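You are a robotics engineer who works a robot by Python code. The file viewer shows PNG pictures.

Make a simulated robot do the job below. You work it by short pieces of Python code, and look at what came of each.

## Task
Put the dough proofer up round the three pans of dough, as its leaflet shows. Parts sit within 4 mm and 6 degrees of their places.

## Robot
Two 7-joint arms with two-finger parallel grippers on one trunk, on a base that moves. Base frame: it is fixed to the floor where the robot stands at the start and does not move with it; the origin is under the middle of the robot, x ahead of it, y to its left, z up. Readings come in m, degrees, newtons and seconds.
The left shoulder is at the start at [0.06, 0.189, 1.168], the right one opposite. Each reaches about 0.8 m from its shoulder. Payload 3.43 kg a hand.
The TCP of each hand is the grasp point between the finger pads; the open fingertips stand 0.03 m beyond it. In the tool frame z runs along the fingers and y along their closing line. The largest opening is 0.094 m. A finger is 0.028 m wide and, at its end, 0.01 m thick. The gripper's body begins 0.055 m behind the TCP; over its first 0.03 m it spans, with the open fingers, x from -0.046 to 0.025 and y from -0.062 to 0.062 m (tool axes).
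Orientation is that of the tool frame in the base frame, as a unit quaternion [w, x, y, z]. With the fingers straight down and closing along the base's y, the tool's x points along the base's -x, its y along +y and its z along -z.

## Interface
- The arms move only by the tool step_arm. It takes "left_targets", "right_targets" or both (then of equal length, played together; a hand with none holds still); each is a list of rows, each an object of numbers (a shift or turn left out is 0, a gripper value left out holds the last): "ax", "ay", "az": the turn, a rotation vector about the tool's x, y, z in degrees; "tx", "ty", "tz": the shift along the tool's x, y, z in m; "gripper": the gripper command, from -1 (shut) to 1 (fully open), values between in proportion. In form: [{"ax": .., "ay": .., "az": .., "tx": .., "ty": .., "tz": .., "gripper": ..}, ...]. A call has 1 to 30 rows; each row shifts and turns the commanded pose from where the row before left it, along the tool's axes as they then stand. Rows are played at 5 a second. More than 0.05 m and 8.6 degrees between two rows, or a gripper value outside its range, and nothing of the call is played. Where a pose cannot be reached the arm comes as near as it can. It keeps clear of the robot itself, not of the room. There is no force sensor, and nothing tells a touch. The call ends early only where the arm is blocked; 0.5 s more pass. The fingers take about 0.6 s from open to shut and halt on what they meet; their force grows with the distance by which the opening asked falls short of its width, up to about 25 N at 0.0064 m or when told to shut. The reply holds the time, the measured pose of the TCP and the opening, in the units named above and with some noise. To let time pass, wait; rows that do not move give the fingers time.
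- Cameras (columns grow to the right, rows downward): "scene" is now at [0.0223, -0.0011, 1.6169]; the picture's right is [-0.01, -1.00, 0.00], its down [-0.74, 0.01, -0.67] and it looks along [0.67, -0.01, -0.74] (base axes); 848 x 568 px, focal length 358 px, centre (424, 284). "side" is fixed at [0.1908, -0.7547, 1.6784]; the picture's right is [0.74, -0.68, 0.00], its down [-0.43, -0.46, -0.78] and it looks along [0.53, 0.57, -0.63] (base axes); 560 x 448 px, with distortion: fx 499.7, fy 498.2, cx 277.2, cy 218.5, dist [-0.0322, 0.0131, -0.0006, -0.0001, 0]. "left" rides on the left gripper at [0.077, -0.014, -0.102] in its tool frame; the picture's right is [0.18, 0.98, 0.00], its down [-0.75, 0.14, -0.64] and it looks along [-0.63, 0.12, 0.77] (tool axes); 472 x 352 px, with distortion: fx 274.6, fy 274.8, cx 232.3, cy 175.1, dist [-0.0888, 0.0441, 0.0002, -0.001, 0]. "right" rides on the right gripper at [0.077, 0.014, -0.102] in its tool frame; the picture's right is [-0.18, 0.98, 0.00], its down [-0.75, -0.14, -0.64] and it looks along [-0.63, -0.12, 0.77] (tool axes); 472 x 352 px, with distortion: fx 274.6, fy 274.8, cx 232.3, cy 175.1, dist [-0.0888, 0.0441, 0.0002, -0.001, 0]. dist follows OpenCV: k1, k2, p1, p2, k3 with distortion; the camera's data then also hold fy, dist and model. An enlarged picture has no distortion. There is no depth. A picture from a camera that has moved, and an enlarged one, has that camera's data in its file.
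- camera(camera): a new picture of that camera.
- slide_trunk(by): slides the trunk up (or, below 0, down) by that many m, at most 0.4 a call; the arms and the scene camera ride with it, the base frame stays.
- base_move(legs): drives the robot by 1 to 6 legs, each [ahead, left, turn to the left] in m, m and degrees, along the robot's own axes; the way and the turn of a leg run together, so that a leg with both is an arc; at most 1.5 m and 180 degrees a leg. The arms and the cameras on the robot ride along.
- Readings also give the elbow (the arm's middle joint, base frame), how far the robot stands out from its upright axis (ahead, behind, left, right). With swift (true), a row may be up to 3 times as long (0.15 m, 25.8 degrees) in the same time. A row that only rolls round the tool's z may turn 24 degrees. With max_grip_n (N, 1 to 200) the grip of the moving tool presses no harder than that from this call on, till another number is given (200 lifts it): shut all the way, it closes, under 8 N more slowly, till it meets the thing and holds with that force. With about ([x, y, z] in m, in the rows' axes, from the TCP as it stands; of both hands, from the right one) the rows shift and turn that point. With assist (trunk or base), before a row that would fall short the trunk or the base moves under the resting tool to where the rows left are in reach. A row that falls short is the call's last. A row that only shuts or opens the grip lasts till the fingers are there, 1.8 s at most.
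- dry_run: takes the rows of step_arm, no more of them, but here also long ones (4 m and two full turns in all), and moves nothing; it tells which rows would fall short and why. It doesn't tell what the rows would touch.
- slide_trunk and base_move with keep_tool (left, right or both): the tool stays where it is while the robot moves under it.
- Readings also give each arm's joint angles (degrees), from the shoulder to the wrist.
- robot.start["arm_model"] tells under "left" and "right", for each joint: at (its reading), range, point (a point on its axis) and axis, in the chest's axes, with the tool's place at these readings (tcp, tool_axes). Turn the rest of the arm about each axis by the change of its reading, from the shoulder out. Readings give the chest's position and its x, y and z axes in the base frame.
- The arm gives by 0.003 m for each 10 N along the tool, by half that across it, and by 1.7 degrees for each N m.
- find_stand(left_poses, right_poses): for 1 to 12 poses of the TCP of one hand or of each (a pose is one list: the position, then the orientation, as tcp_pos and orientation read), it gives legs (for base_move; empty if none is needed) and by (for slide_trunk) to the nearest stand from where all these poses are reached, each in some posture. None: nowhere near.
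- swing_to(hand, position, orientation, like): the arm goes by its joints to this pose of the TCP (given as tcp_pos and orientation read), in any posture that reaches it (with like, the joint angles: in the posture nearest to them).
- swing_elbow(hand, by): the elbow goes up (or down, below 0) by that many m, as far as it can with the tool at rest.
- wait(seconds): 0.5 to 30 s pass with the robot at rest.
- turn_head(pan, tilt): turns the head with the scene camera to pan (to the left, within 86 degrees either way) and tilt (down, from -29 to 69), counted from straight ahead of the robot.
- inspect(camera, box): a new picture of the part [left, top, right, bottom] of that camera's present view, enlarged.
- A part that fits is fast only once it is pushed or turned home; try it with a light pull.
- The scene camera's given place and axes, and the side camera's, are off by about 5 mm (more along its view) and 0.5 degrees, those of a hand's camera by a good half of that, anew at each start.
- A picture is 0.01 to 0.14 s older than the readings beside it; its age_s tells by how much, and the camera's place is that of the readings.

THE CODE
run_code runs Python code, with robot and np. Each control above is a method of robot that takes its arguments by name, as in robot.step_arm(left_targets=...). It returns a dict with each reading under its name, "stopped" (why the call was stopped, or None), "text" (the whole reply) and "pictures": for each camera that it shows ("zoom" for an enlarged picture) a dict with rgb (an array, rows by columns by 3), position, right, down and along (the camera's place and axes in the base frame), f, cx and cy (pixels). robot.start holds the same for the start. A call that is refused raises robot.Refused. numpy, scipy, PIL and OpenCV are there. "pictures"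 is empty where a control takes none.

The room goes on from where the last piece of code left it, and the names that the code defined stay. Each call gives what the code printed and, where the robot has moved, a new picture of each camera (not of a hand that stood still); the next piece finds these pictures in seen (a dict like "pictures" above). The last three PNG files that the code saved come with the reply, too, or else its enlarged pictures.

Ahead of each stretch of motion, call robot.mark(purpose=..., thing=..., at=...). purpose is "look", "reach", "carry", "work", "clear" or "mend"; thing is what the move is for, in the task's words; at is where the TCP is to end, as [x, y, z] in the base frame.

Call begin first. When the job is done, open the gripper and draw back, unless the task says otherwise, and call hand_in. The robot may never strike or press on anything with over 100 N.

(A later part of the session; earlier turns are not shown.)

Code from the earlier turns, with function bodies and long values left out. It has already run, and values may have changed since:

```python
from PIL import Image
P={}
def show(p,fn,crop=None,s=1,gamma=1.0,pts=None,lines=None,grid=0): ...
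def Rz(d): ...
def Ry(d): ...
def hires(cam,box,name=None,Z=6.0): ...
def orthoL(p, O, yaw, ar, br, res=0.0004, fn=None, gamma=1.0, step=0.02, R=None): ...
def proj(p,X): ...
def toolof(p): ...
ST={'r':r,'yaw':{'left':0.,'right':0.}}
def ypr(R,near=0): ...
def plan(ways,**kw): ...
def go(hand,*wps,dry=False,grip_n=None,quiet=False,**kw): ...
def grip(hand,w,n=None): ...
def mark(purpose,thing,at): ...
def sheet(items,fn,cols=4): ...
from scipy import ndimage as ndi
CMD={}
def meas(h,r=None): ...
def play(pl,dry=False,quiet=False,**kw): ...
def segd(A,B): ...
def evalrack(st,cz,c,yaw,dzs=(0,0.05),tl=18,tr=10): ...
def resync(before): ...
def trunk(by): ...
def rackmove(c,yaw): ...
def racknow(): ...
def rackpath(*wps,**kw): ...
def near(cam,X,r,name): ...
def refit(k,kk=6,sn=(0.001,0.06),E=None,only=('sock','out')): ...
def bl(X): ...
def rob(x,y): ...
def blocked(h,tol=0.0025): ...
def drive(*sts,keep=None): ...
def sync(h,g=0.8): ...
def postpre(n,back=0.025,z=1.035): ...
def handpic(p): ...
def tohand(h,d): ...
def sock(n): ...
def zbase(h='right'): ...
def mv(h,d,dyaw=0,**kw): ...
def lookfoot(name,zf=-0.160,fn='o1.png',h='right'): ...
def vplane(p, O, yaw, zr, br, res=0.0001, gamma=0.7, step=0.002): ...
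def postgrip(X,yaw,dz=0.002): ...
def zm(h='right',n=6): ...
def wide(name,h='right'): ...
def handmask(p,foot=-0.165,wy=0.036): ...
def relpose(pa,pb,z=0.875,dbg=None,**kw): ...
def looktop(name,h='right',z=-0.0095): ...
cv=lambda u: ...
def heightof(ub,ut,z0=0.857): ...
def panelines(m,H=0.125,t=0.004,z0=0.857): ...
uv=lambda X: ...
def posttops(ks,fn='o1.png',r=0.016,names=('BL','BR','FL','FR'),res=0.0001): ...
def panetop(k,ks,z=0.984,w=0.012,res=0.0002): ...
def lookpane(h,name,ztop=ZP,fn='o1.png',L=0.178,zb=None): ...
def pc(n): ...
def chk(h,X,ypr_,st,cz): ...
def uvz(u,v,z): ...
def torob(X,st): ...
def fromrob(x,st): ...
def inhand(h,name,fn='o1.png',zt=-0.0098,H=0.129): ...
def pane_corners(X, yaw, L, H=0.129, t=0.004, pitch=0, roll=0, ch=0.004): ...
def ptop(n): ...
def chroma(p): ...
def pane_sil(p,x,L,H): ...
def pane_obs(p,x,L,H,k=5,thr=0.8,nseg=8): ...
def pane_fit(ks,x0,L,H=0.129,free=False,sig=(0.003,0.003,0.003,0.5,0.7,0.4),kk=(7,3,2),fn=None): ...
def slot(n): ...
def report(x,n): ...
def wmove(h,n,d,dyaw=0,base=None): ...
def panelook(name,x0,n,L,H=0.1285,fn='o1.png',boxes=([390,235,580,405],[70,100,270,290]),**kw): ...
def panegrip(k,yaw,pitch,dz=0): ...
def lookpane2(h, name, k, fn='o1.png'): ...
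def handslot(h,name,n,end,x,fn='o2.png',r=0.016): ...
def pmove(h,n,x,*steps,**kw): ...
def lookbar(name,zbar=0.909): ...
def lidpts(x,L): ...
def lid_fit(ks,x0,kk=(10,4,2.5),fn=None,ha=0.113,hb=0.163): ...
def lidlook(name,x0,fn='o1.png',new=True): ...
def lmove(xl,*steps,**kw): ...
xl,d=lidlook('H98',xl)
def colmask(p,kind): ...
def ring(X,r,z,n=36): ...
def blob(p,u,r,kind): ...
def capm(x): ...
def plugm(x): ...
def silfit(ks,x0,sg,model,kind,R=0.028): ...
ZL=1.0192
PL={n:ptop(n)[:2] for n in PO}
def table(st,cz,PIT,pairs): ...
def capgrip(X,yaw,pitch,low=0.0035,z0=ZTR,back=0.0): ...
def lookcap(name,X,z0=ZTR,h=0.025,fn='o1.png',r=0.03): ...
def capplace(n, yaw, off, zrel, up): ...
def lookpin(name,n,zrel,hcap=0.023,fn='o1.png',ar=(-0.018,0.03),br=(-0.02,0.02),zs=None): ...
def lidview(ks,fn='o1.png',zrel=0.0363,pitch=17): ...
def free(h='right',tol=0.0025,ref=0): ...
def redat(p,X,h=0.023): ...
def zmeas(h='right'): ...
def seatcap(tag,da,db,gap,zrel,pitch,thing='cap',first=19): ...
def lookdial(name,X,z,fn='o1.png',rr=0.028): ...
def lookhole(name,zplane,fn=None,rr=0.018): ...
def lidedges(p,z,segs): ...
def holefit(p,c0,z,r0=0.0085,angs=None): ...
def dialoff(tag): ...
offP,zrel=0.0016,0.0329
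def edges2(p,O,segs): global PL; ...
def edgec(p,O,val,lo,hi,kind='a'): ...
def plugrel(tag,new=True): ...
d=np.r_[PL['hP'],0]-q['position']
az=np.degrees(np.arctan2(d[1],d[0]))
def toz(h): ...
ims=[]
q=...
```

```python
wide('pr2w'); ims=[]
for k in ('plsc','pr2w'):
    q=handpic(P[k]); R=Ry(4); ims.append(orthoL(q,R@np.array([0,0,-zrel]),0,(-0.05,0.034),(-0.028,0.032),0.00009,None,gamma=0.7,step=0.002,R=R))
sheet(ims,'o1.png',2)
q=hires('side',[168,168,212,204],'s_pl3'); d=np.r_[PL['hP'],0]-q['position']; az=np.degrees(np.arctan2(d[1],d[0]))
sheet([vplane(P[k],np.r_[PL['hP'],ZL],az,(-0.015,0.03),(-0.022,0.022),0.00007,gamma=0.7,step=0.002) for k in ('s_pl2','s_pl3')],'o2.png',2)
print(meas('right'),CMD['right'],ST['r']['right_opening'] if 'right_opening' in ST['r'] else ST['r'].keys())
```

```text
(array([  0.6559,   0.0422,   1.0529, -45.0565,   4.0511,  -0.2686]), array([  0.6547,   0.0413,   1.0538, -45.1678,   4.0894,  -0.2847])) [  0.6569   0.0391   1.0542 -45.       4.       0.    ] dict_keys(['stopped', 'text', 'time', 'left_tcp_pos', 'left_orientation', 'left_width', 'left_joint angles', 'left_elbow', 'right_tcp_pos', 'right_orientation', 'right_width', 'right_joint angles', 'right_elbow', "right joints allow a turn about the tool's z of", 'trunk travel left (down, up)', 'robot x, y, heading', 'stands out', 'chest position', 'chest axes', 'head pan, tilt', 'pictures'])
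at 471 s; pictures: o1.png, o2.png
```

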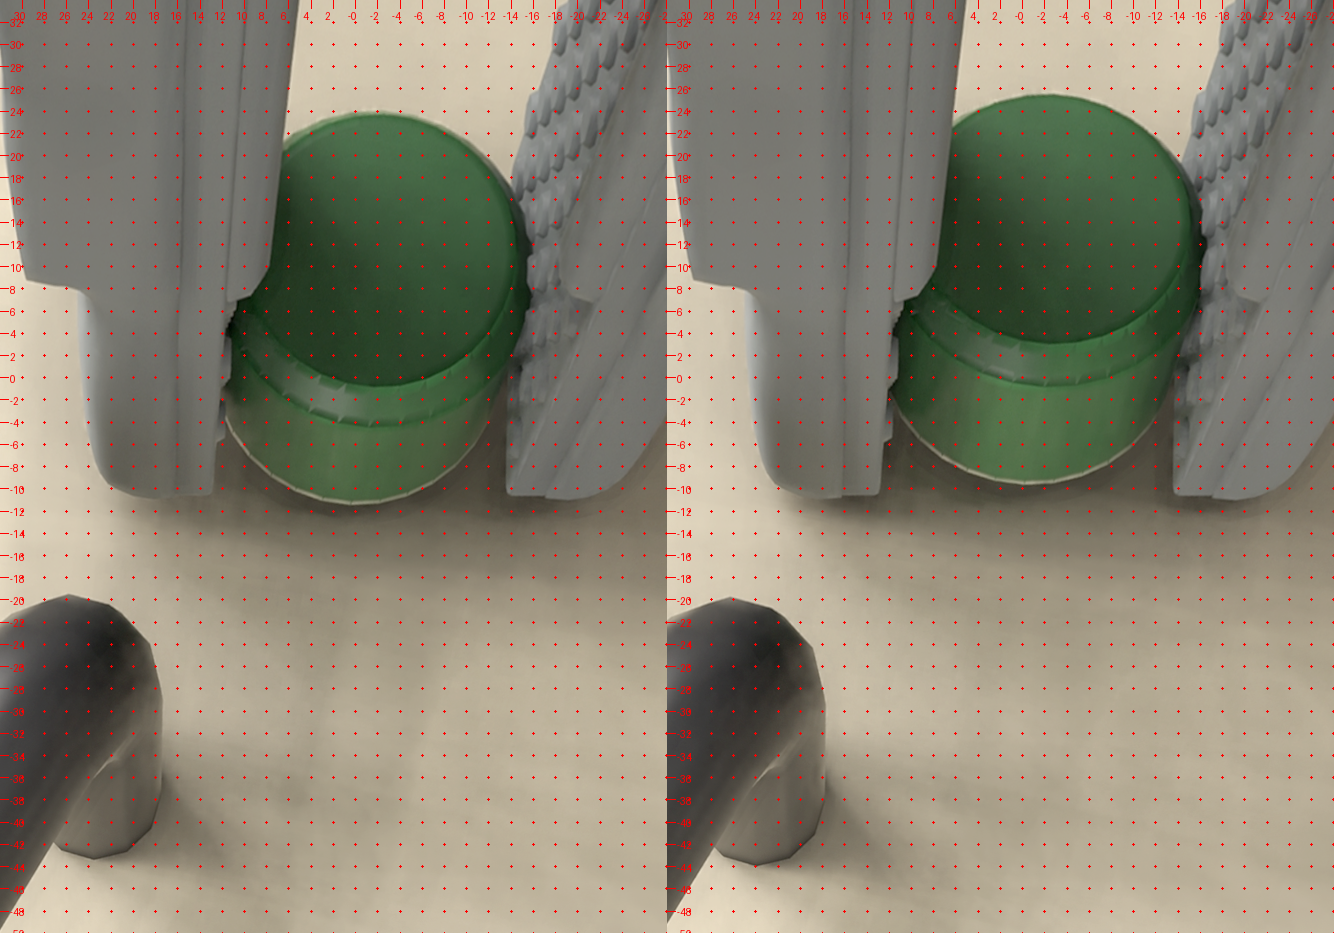

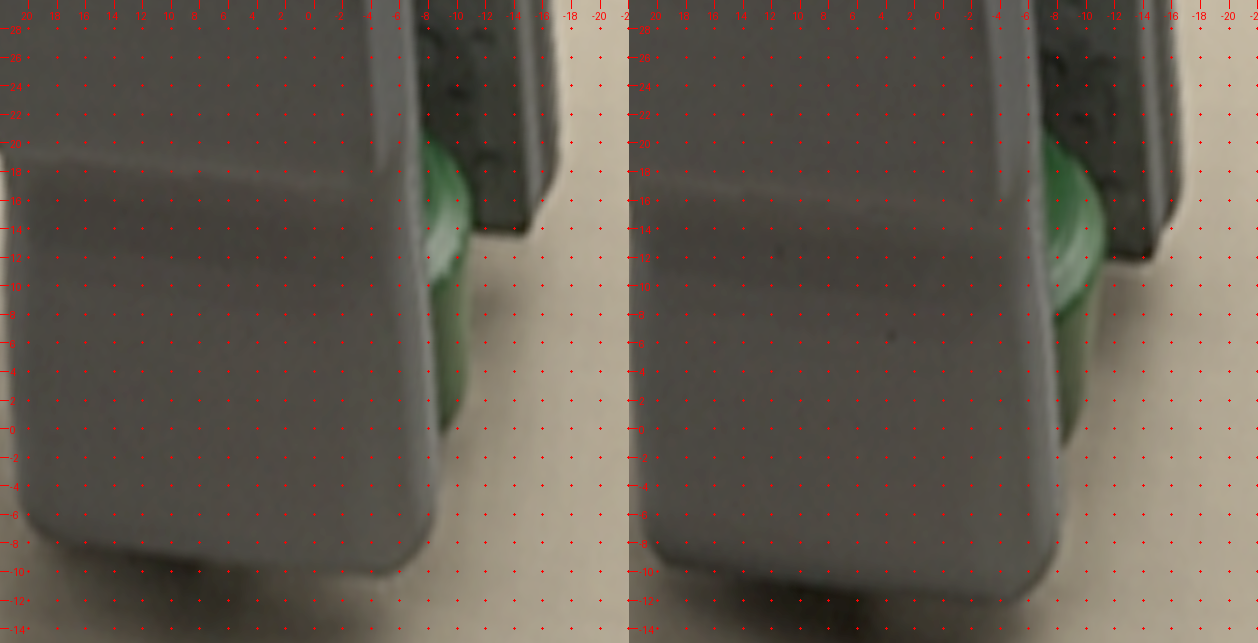

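```python
c=CMD['right'].copy(); mark('mend','plug',(c[0],c[1],ZL+0.046))
grip('right',0.036)
def lookplug(tag,fn='o1.png'):
    h=plugrel(tag)+0.55; p=P[tag+'k']; t,R=toolof(p); yw=ypr(R,-45)[0]; zl=t[2]-h/1000
    p=hires('right',[175,75,275,175],tag+'k')
    sheet([orthoL(p,np.r_[t[:2],z],yw,(-0.02,0.022),(-0.018,0.018),0.00006,None,gamma=0.7,step=0.002) for z in (zl+0.0132,zl)],fn,2); return h
h=lookplug('pr3')
```

```text
right cmd [0.6569 0.0391 1.0542] [-45.   4.   0.] w 0.0367 
    cam-cmd [-0.28  2.43 -1.68 -0.04  0.21 -0.39]  rd-cmd [ 0.15  2.92 -0.9  -0.17  0.09 -0.28] 
    q [27.1, 17.5, 39.5, 96.6, -9.0, 27.1, 100.2]
 t 472.0 robot [0.2088, -0.2158, 74.1] chest z 1.2763 stopped None
pr3 TCP over lid 32.55 CMD over ZL 35.00 read 33.71 (np.float64(112.5), np.float64(-0.21), 25, 25) (np.float64(-112.85), np.float64(-0.15), 11, 11)
at 472 s; pictures: scene, right, side, o1.png
```

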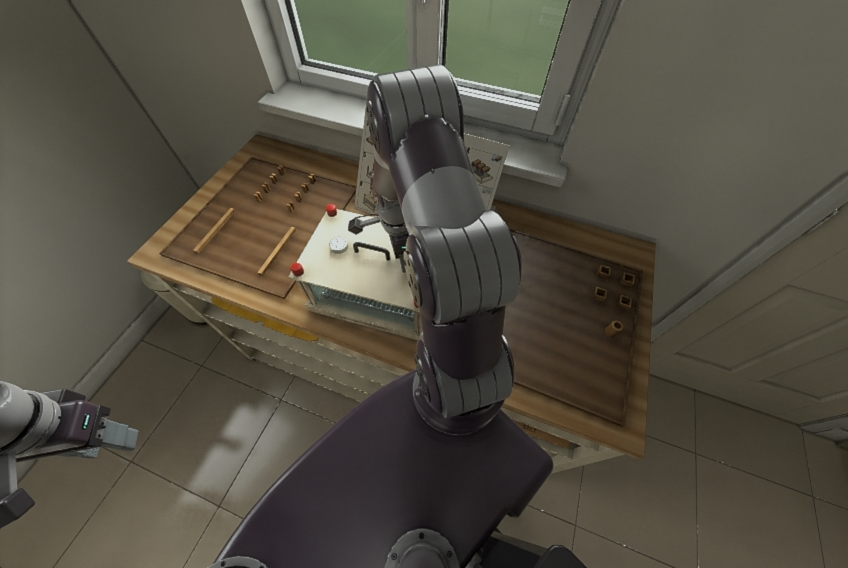

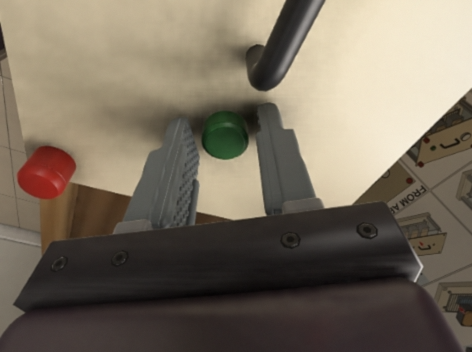

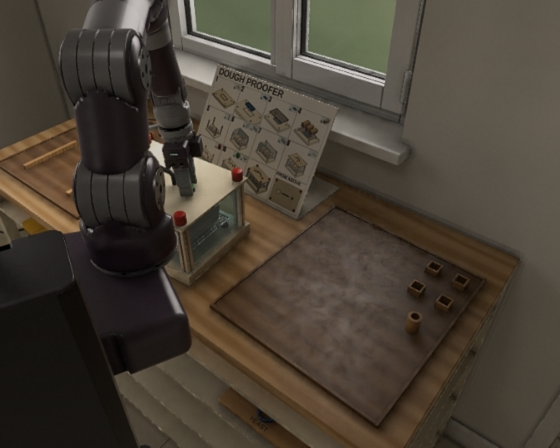

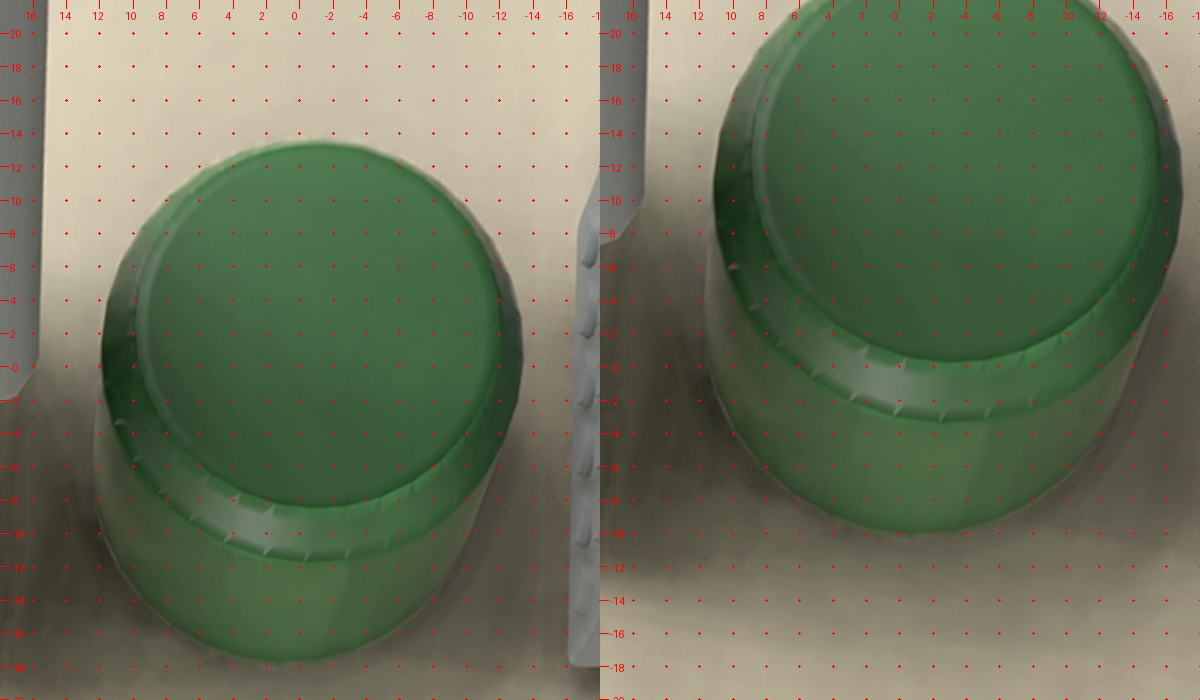

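```python
t=mv('right',(2.5,-1.1,0)); mark('work','plug',(t[0],t[1],ZL+0.043))
go('right',(t[0],t[1],ZL+0.0495,-45,0,0,0.036),v=0.006,ease=(0,0),quiet=True)
grip('right',0.003)
go('right',toz(34.5),v=0.004,ease=(0,1),quiet=True)
h=plugrel('pr4'); print('press about %.0f N'%((h+0.55-(34.5-1.9))/0.3))
q=handpic(P['pr4k']); orthoL(q,np.array([0,0,-0.0432]),0,(-0.02,0.01),(-0.022,0.022),0.00005,'o1.png',gamma=0.6,step=0.002,R=np.eye(3))
q=hires('side',[168,168,212,204],'s_pl4'); vplane(q,np.r_[PL['hP'],ZL],az,(-0.02,0.035),(-0.03,0.03),0.00007,gamma=0.7,step=0.002).save('o2.png')
```

```text
right cmd [0.6579 0.0365 1.0687] [-45.   0.   0.] w 0.0029 
    cam-cmd [-0.64  1.38 -0.56 -0.19  0.14 -0.58]  rd-cmd [-0.24  1.56  0.4  -0.18  0.18 -0.42] 
    q [30.1, 15.6, 38.1, 98.1, -0.2, 28.6, 89.5]
 t 473.8 robot [0.2088, -0.2158, 74.1] chest z 1.2763 stopped None
pr4 TCP over lid 41.71 CMD over ZL 34.50 read 43.36 (np.float64(112.53), np.float64(-0.15), 25, 25) (np.float64(-114.44), np.float64(-0.3), 20, 20)
press about 32 N
at 475 s; pictures: scene, right, side, o1.png, o2.png
```

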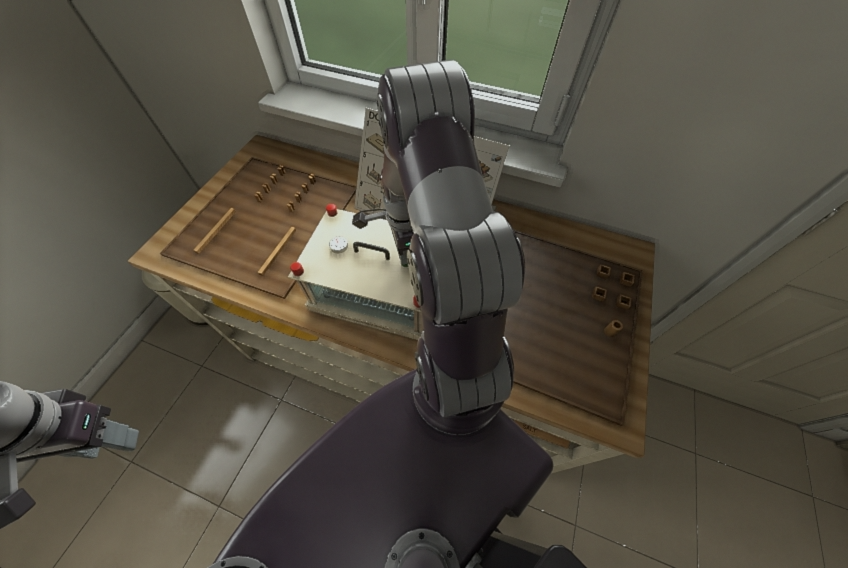

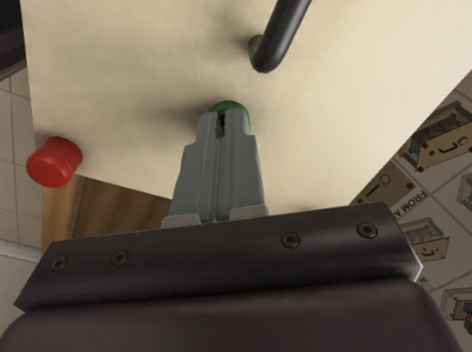

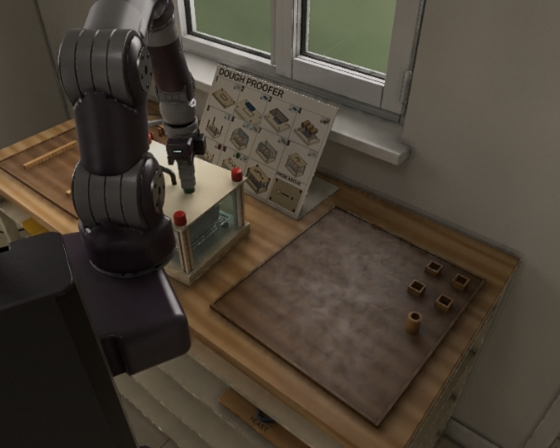

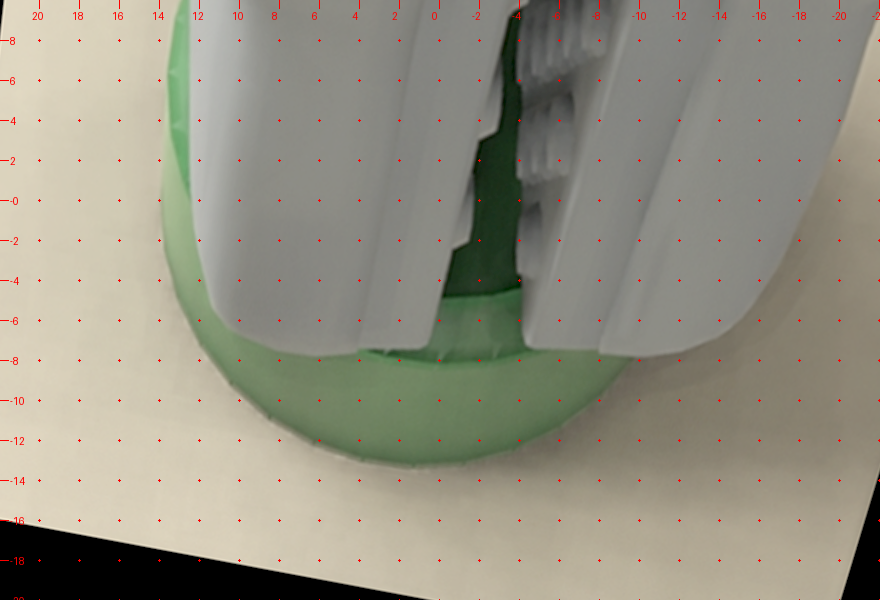

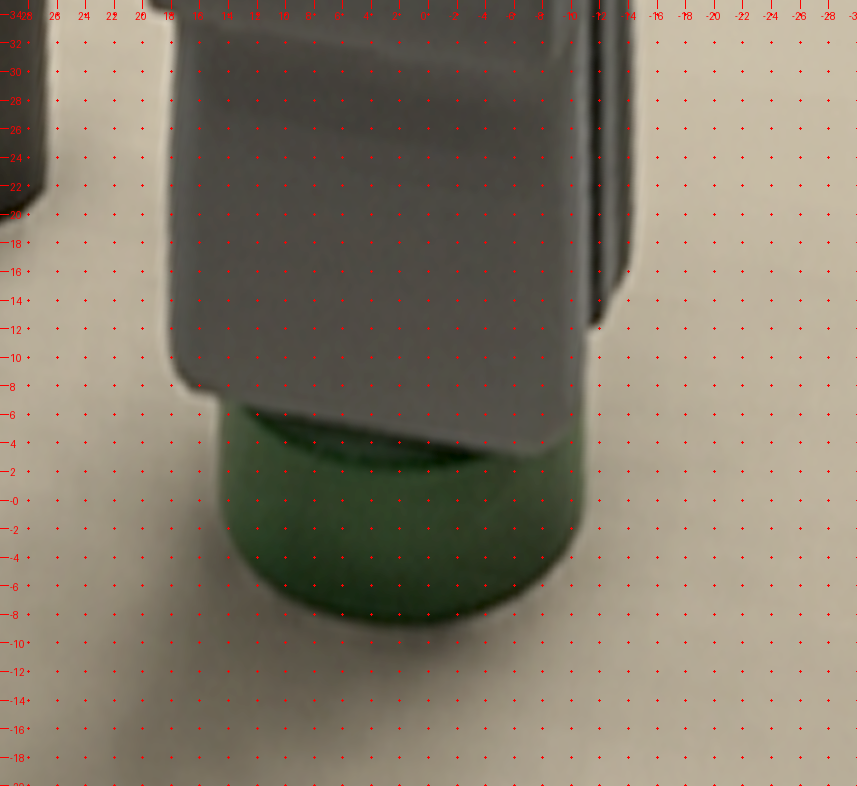

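```python
go('right',toz(47.0),v=0.007,ease=(0,0),quiet=True)
grip('right',0.034)
t=mv('right',(-0.7,0.9,0)); go('right',(t[0],t[1],ZL+0.0352),v=0.006,ease=(0,1),quiet=True)
grip('right',0,n=25); ha=plugrel('pr5')
go('right',mv('right',(0,0,1.6)),v=0.002,ease=(0,0),quiet=True); hb=plugrel('pr6')
ims=[]
for k in ('pr5k','pr6k'):
    q=handpic(P[k]); ims.append(orthoL(q,np.array([0,0,-0.033]),0,(-0.02,0.002),(-0.022,0.022),0.00004,None,gamma=0.6,step=0.002,R=np.eye(3)))
sheet(ims,'o1.png',1)
```

```text
right cmd [0.6579 0.0365 1.0662] [-45.   0.   0.] w 0.0341 
    cam-cmd [-1.04  1.41 -2.01 -0.12  0.2  -0.46]  rd-cmd [ 1.46  0.46 -0.1  -0.18  0.07 -0.47] 
    q [30.1, 16.0, 38.2, 97.9, -0.3, 28.2, 89.5]
 t 476.4 robot [0.2088, -0.2158, 74.1] chest z 1.2758 stopped None
right cmd [0.6581 0.0377 1.0544] [-45.   0.   0.] w 0.0245 
    cam-cmd [-0.88  1.89 -2.   -0.11  0.43 -0.07]  rd-cmd [-1.68  1.53 -0.1  -0.18  0.26 -0.02] 
    q [29.7, 17.5, 39.1, 97.2, -0.6, 26.2, 90.2]
 t 477.9 robot [0.2088, -0.2158, 74.1] chest z 1.2759 stopped None
pr5 TCP over lid 32.70 CMD over ZL 35.20 read 34.15 (np.float64(111.14), np.float64(-0.25), 25, 25) (np.float64(-113.69), np.float64(-0.25), 17, 17)
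pr6 TCP over lid 33.48 CMD over ZL 36.80 read 35.88 (np.float64(112.48), np.float64(-0.07), 25, 25) (np.float64(-113.66), np.float64(-0.19), 18, 18)
at 478 s; pictures: scene, right, side, o1.png
```

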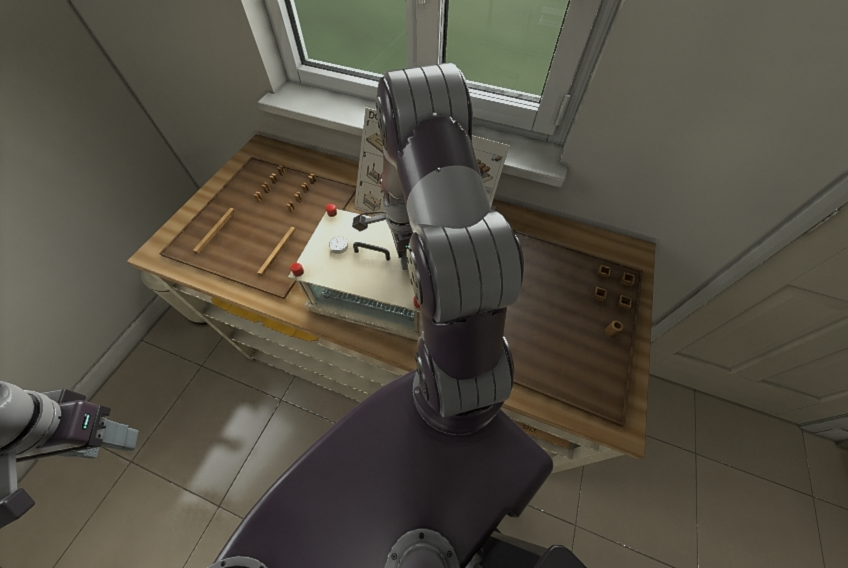

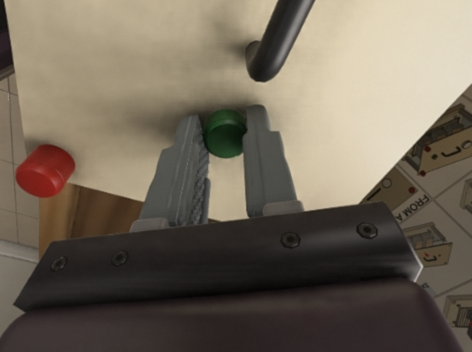

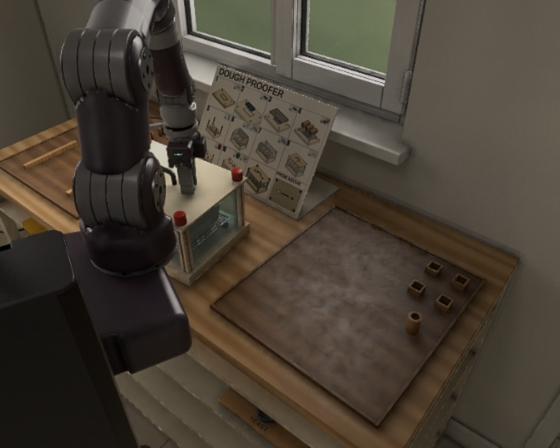

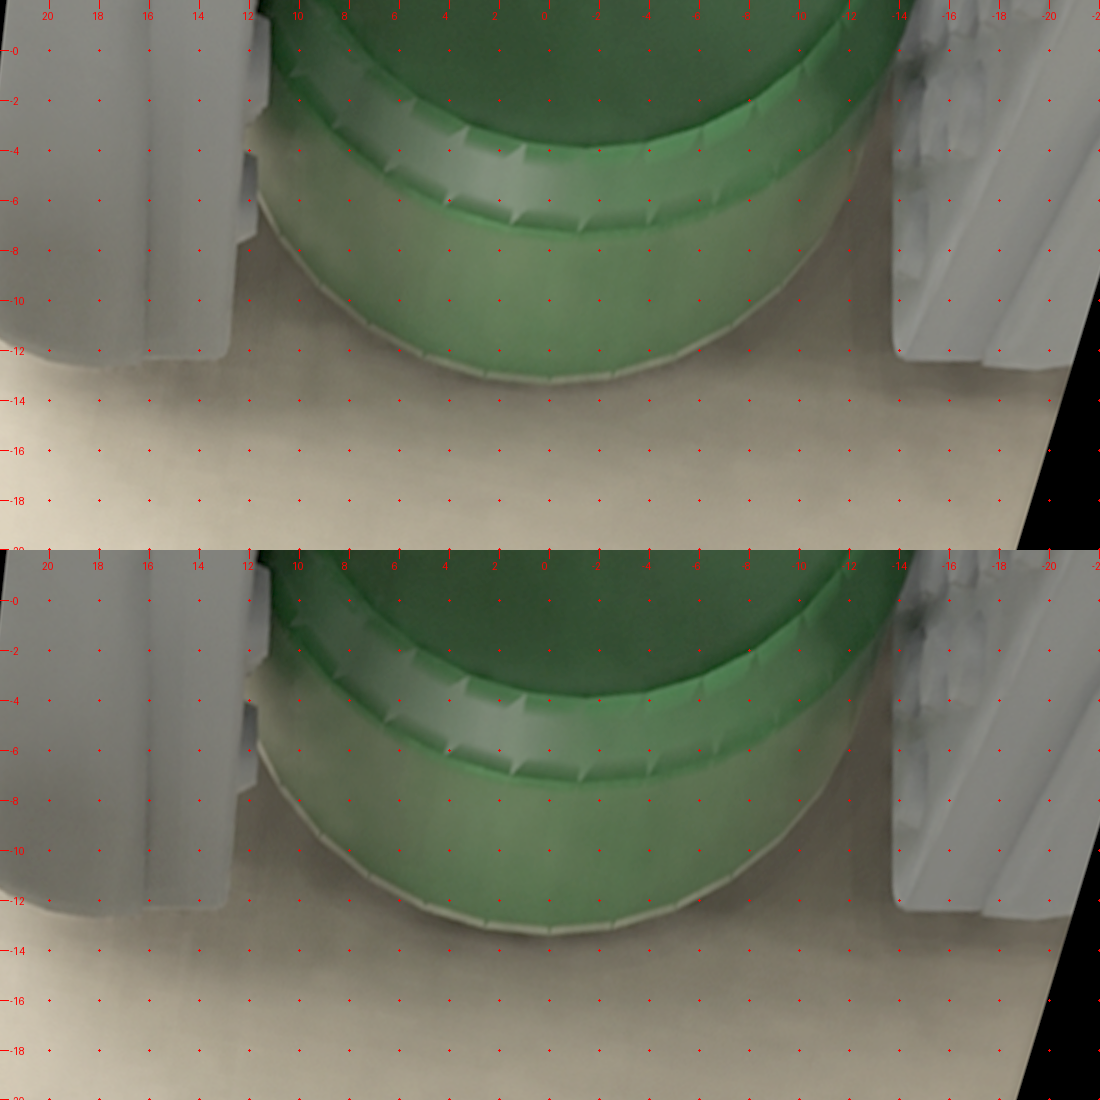

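```python
def repose(p,ref):
    q=dict(p)
    for k in('position','right','down','along'): q[k]=ref[k]
    return q
for k in ('pr5','pr6'):
    a=repose(P[k],P['pr5']); b=repose(P[k+'f'],P['pr5'])
    e=edgec(a,PL['hP'],0.112,-0.02,0.05); f=edgec(b,PL['hP'],-0.113,-0.035,0.04); w=e[0]-f[0]; H=(a['position'][2]-ZL)*1000
    print(k,e,f,'w',w,'h',(toolof(a)[0][2]-ZL)*1000+H*(224/w-1), ypr(toolof(P[k])[1],-45),ypr(toolof(P[k+'f'])[1],-45), toolof(P[k])[0],toolof(P[k+'f'])[0])
sheet([orthoL(repose(P[k+'f'],P['pr5']),np.r_[PL['hP'],ZL],13.3,(-0.122,-0.078),(-0.07,0.0),0.00008,None,step=0.002) for k in ('pr5','pr6')],'o1.png',1)
```

```text
pr5 (np.float64(111.14), np.float64(-0.25), 25, 25) (np.float64(-113.69), np.float64(-0.25), 17, 17) w 224.82999999999998 h 32.70465421009709 [-45.1086   0.4325  -0.069 ] [-45.1086   0.4325  -0.069 ] [0.6572 0.0396 1.0524] [0.6572 0.0396 1.0524]
pr6 (np.float64(110.29), np.float64(-0.28), 25, 25) (np.float64(-113.37), np.float64(-0.19), 17, 17) w 223.66000000000003 h 33.406168236478656 [-45.1861   0.2557  -0.0937] [-45.1861   0.2557  -0.0937] [0.6581 0.0399 1.054 ] [0.6581 0.0399 1.054 ]
at 478 s; pictures: o1.png
```

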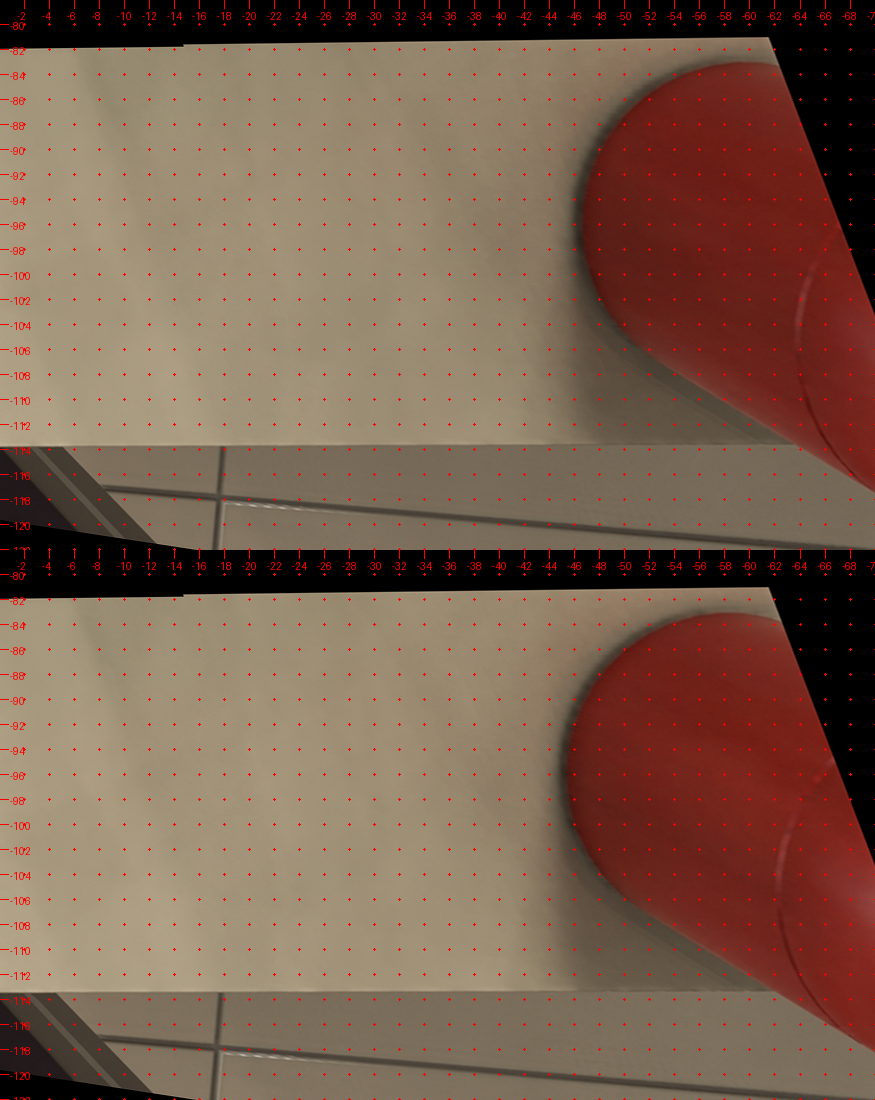

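```python
wide('pr6w'); hires('side',[160,160,255,245],'pr6s')
go('right',mv('right',(0,0,1.1)),v=0.002,ease=(0,0),quiet=True); hc=plugrel('pr7'); wide('pr7w'); hires('side',[160,160,255,245],'pr7s')
for k in ('pr5','pr6','pr7'):
    a=repose(P[k],P['pr5']); b=repose(P[k+'f'],P['pr5'])
    e=edgec(a,PL['hP'],0.111,-0.02,0.05); f=edgec(b,PL['hP'],-0.113,-0.035,0.04); w=e[0]-f[0]; H=(a['position'][2]-ZL)*1000
    print(k,e[0],f[0],'h %.2f'%((toolof(a)[0][2]-ZL)*1000+H*(224/w-1)))
sheet([orthoL(repose(P[k+'f'],P['pr5']),np.r_[PL['hP'],ZL],13.3,(-0.122,-0.078),(-0.07,0.0),0.0001,None,step=0.002) for k in ('pr5','pr6','pr7')],'o1.png',1)
A=P['pr6s']['rgb'].astype(float); B=P['pr7s']['rgb'].astype(float); print(A.shape,B.shape)
D=np.clip(128+(B-A)*4,0,255).astype(np.uint8); sheet([Image.fromarray(B.astype(np.uint8)),Image.fromarray(D)],'o2.png',2)
```

```text
pr7 TCP over lid 35.60 CMD over ZL 37.90 read 37.13 (np.float64(111.5), np.float64(-0.24), 25, 25) (np.float64(-113.57), np.float64(-0.24), 20, 20)
pr5 111.14 -113.69 h 32.70
pr6 110.29 -113.37 h 33.41
pr7 108.41 -111.81 h 35.51
(507, 572, 3) (507, 572, 3)
at 479 s; pictures: scene, side, o1.png, o2.png
```

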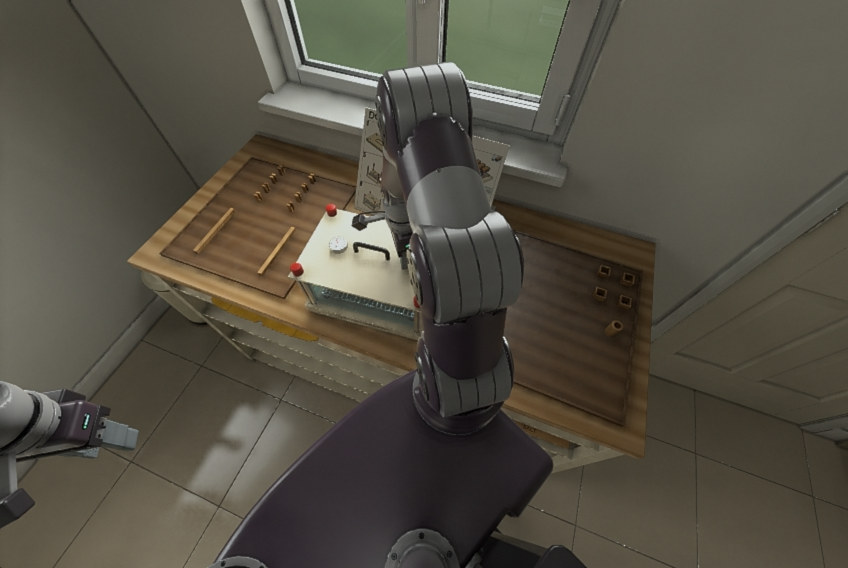

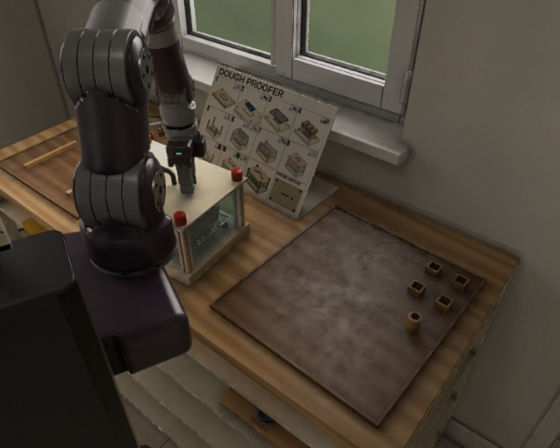

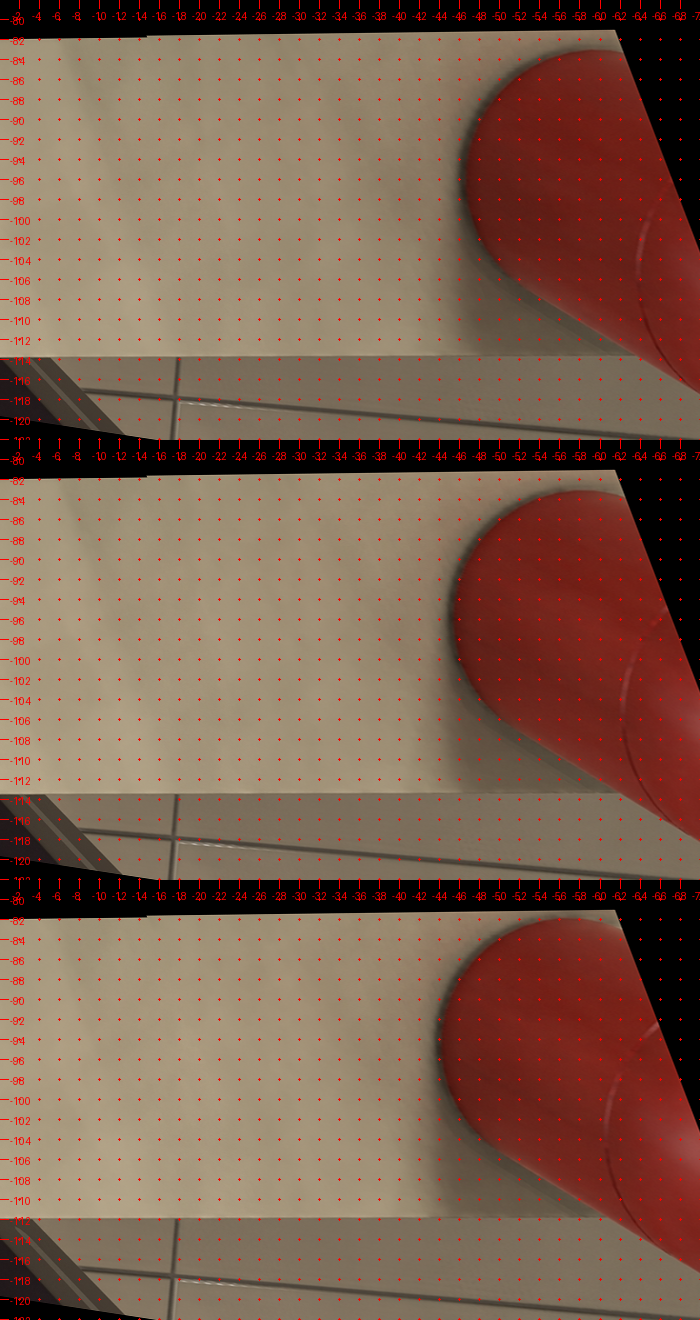

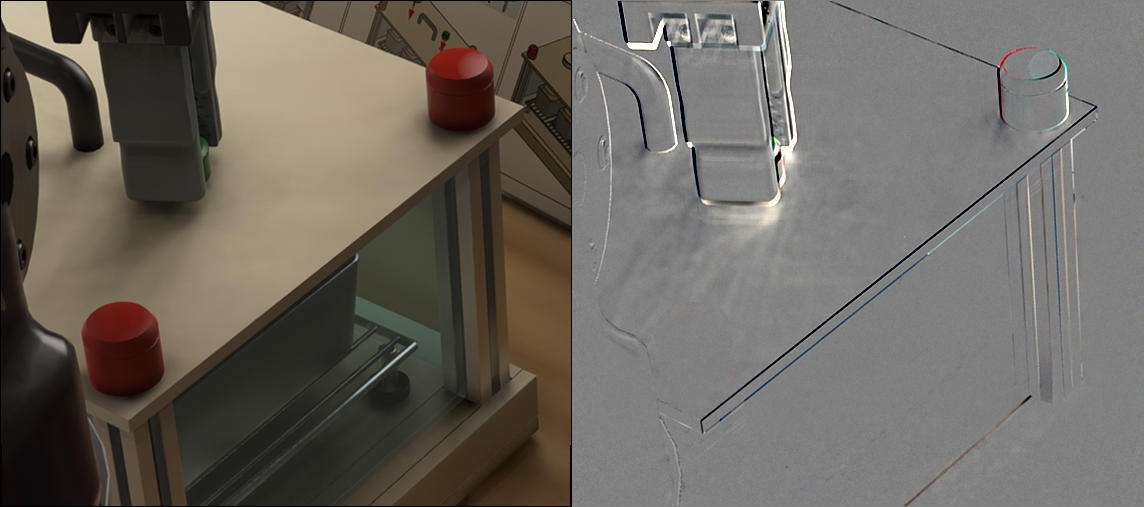

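```python
go('right',toz(33.6),v=0.003,ease=(0,0),quiet=True); plugrel('pr8')
END=(0.70,-0.30,1.15); mark('clear','plug',END)
grip('right',0.038)
c=CMD['right'].copy()
pl=plan({'right':[(c[0],c[1],1.125,-45,0,0,0.038),(*END,-35,0,0,0.06)]},v=0.035,blend=0.025)
r=play(pl,dry=True); print(pl['right'][1][:,[0,1,2,3,6]].round(3))
if 'every row' in r['text']:
    play(pl)
    q=hires('scene',[280,190,460,345],'fin_h'); show(q,'o1.png',s=1.3,gamma=0.9)
    q=hires('side',[130,125,260,285],'fin_s'); show(q,'o2.png',s=1.3,gamma=0.75)
```

```text
pr8 TCP over lid 32.66 CMD over ZL 33.60 read 34.41 (np.float64(111.66), np.float64(-0.08), 25, 25) (np.float64(-112.78), np.float64(-0.31), 16, 16)
right cmd [0.6581 0.0377 1.0528] [-45.   0.   0.] w 0.0376 
    cam-cmd [-0.33  2.89 -1.82 -0.04  0.32 -0.54]  rd-cmd [-0.28  2.33 -1.3  -0.03  0.18 -0.42] 
    q [29.9, 18.0, 39.0, 96.8, -0.4, 26.6, 89.9]
 t 480.6 robot [0.2088, -0.2158, 74.1] chest z 1.2758 stopped None
15 rows; dry: every row is in reach
[[  0.658   0.038   1.064 -45.      0.038]
 [  0.658   0.038   1.085 -45.      0.038]
 [  0.659   0.033   1.117 -44.873   0.038]
 [  0.662   0.004   1.127 -44.016   0.04 ]
 [  0.666  -0.028   1.13  -43.067   0.042]
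 [  0.67   -0.06    1.132 -42.118   0.044]
 [  0.674  -0.092   1.135 -41.169   0.046]
 [  0.678  -0.124   1.137 -40.22    0.049]
 [  0.682  -0.156   1.139 -39.271   0.051]
 [  0.686  -0.188   1.142 -38.322   0.053]
 [  0.69   -0.22    1.144 -37.373   0.055]
 [  0.694  -0.252   1.146 -36.424   0.057]
 [  0.697  -0.276   1.148 -35.712   0.058]
 [  0.699  -0.292   1.149 -35.237   0.059]
 [  0.7    -0.3     1.15  -35.      0.06 ]]
15 rows
right cmd [ 0.7  -0.3   1.15] [-35.   0.   0.] w 0.0627 
    cam-cmd [-0.92  1.58  0.37  0.03 -0.03 -0.42]  rd-cmd [-0.6   1.    0.5  -0.02 -0.01 -0.36] 
    q [91.6, -0.2, 33.1, 109.6, -0.6, 37.5, 18.2]
 t 484.3 robot [0.2088, -0.2158, 74.1] chest z 1.2769 stopped None
at 484 s; pictures: scene, right, side, o1.png, o2.png
```

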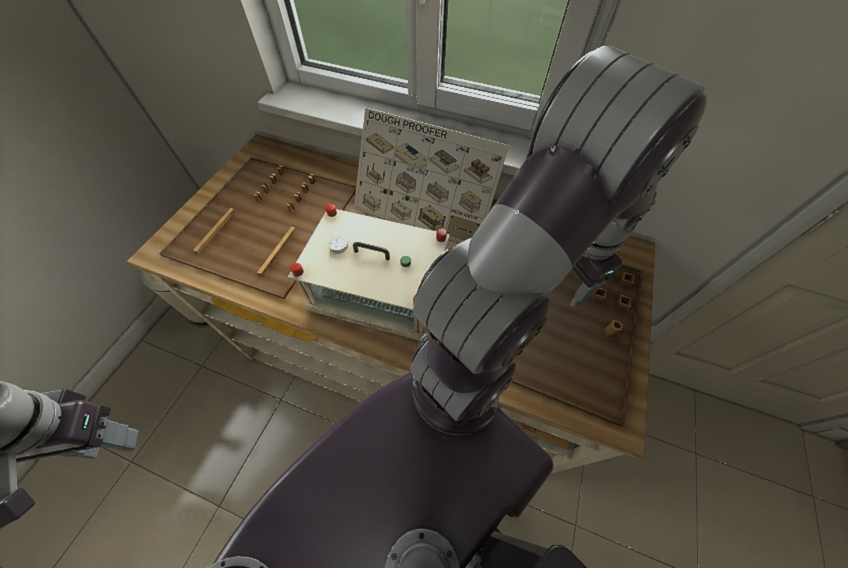

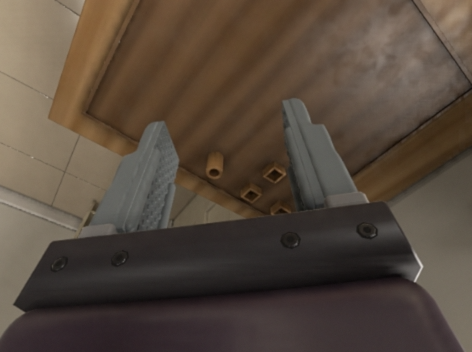

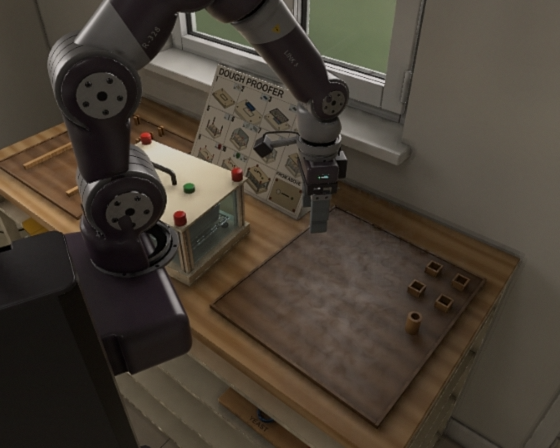

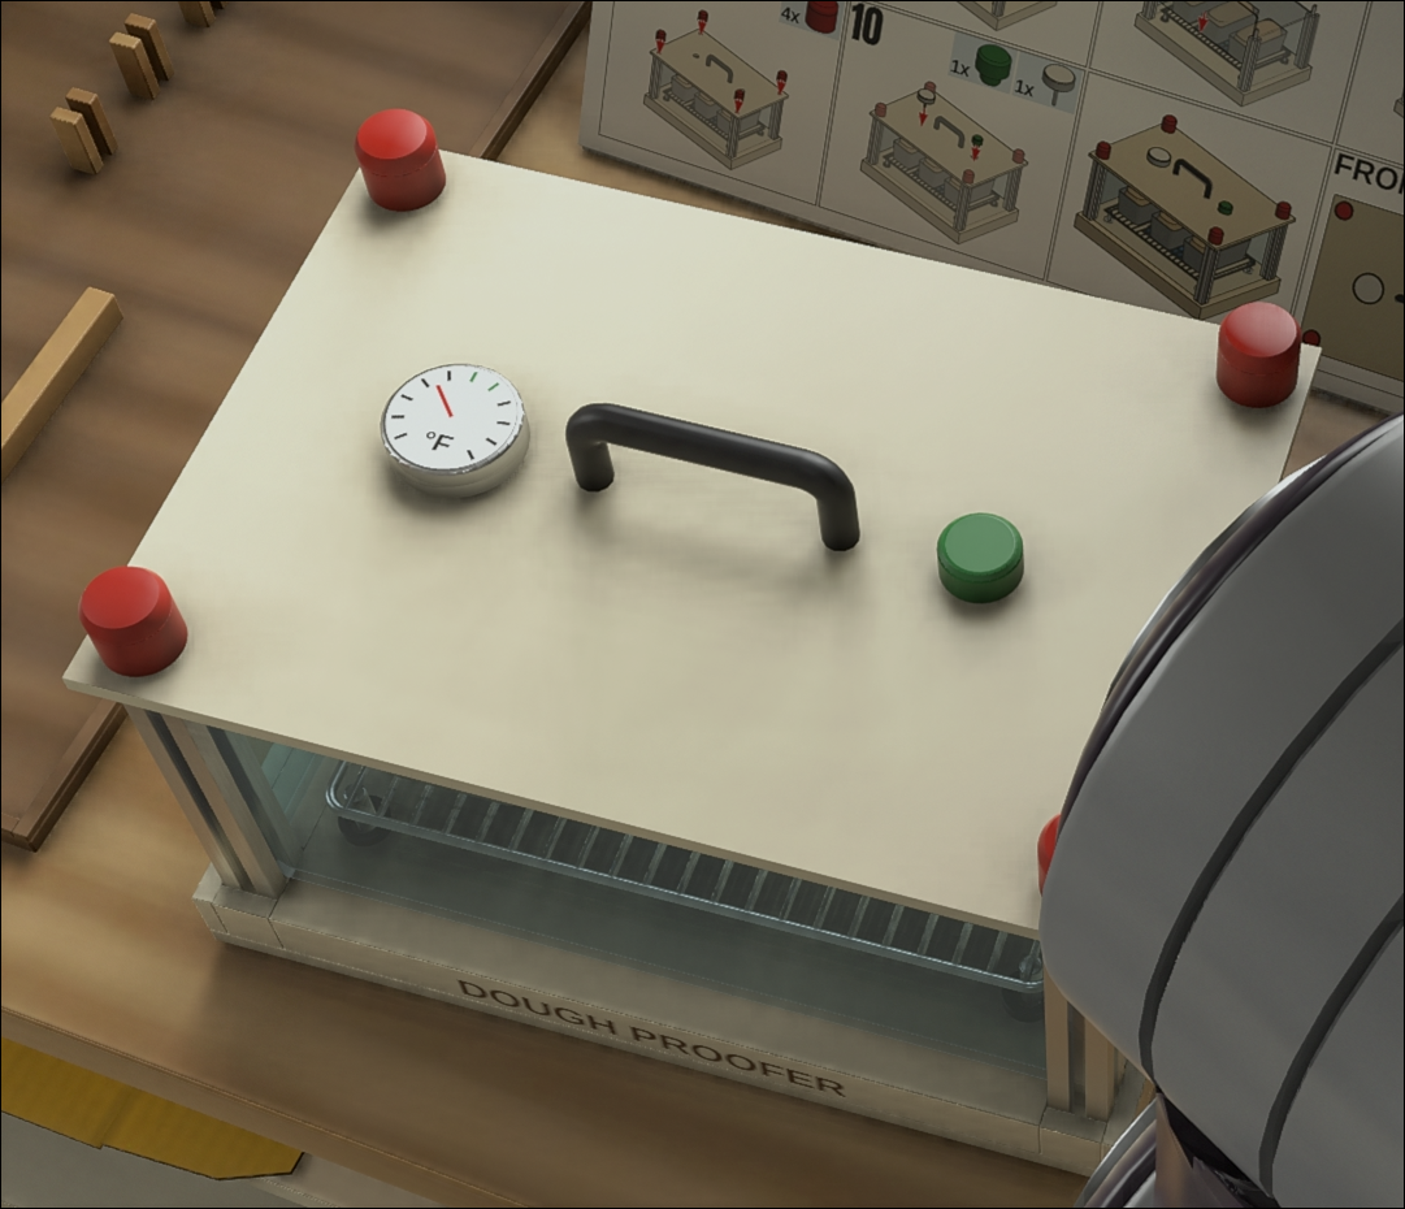

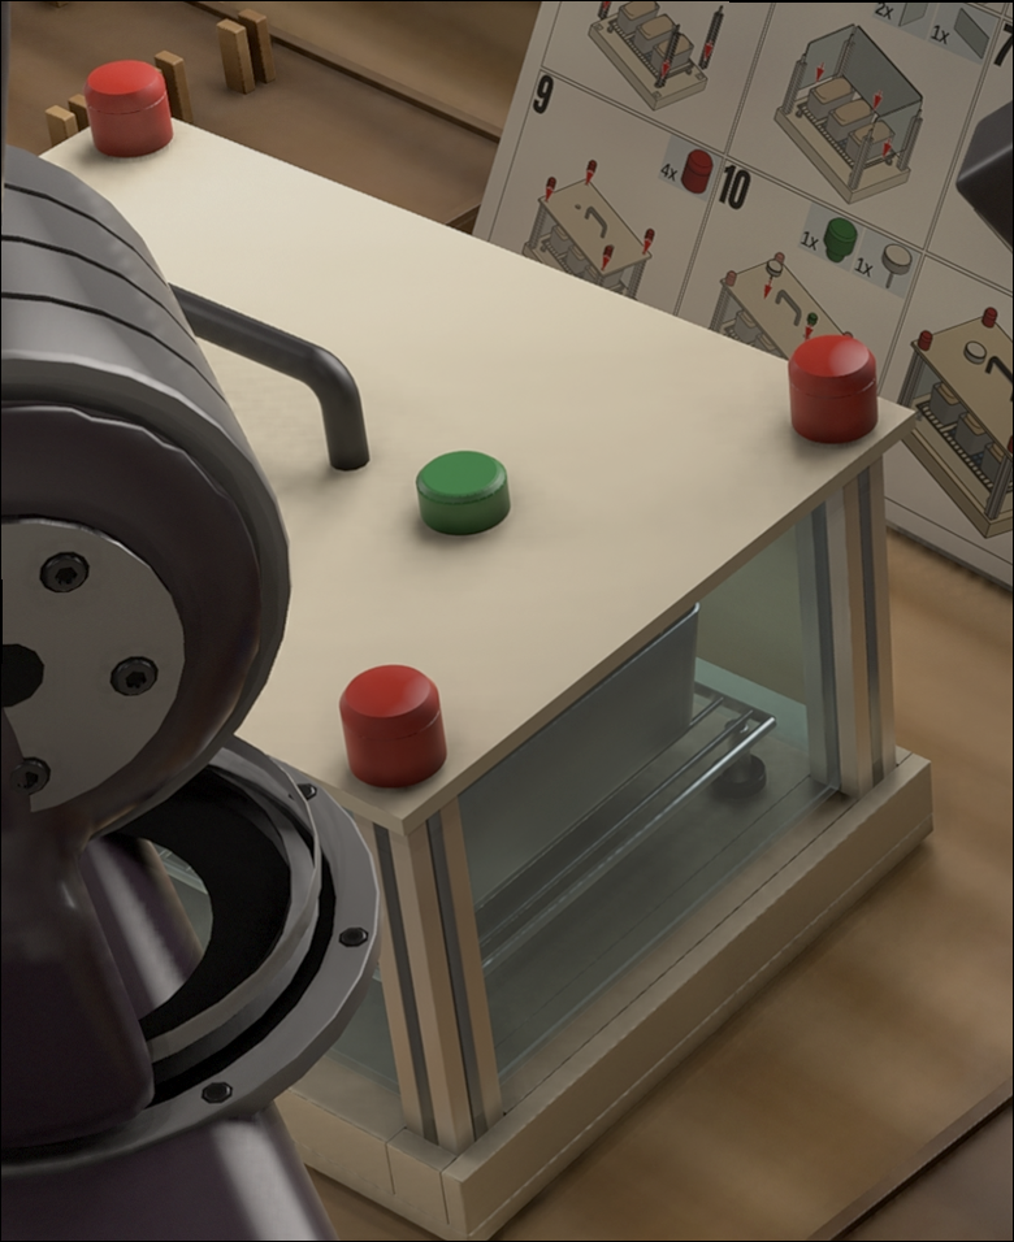

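```python
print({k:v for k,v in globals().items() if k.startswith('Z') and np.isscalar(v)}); print('xl',xl)
print(bl(np.r_[PL['hT'],ZL]),bl(np.r_[PL['BL'],ZL]),bl(np.r_[PL['FR'],ZL]))
```

```text
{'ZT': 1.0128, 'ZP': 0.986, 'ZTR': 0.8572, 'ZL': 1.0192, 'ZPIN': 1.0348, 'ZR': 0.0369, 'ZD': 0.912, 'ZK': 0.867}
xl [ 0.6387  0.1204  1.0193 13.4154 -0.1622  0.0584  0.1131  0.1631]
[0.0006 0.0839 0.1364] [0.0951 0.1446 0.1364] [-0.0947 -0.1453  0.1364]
at 484 s; pictures: none, as the robot has not moved
```

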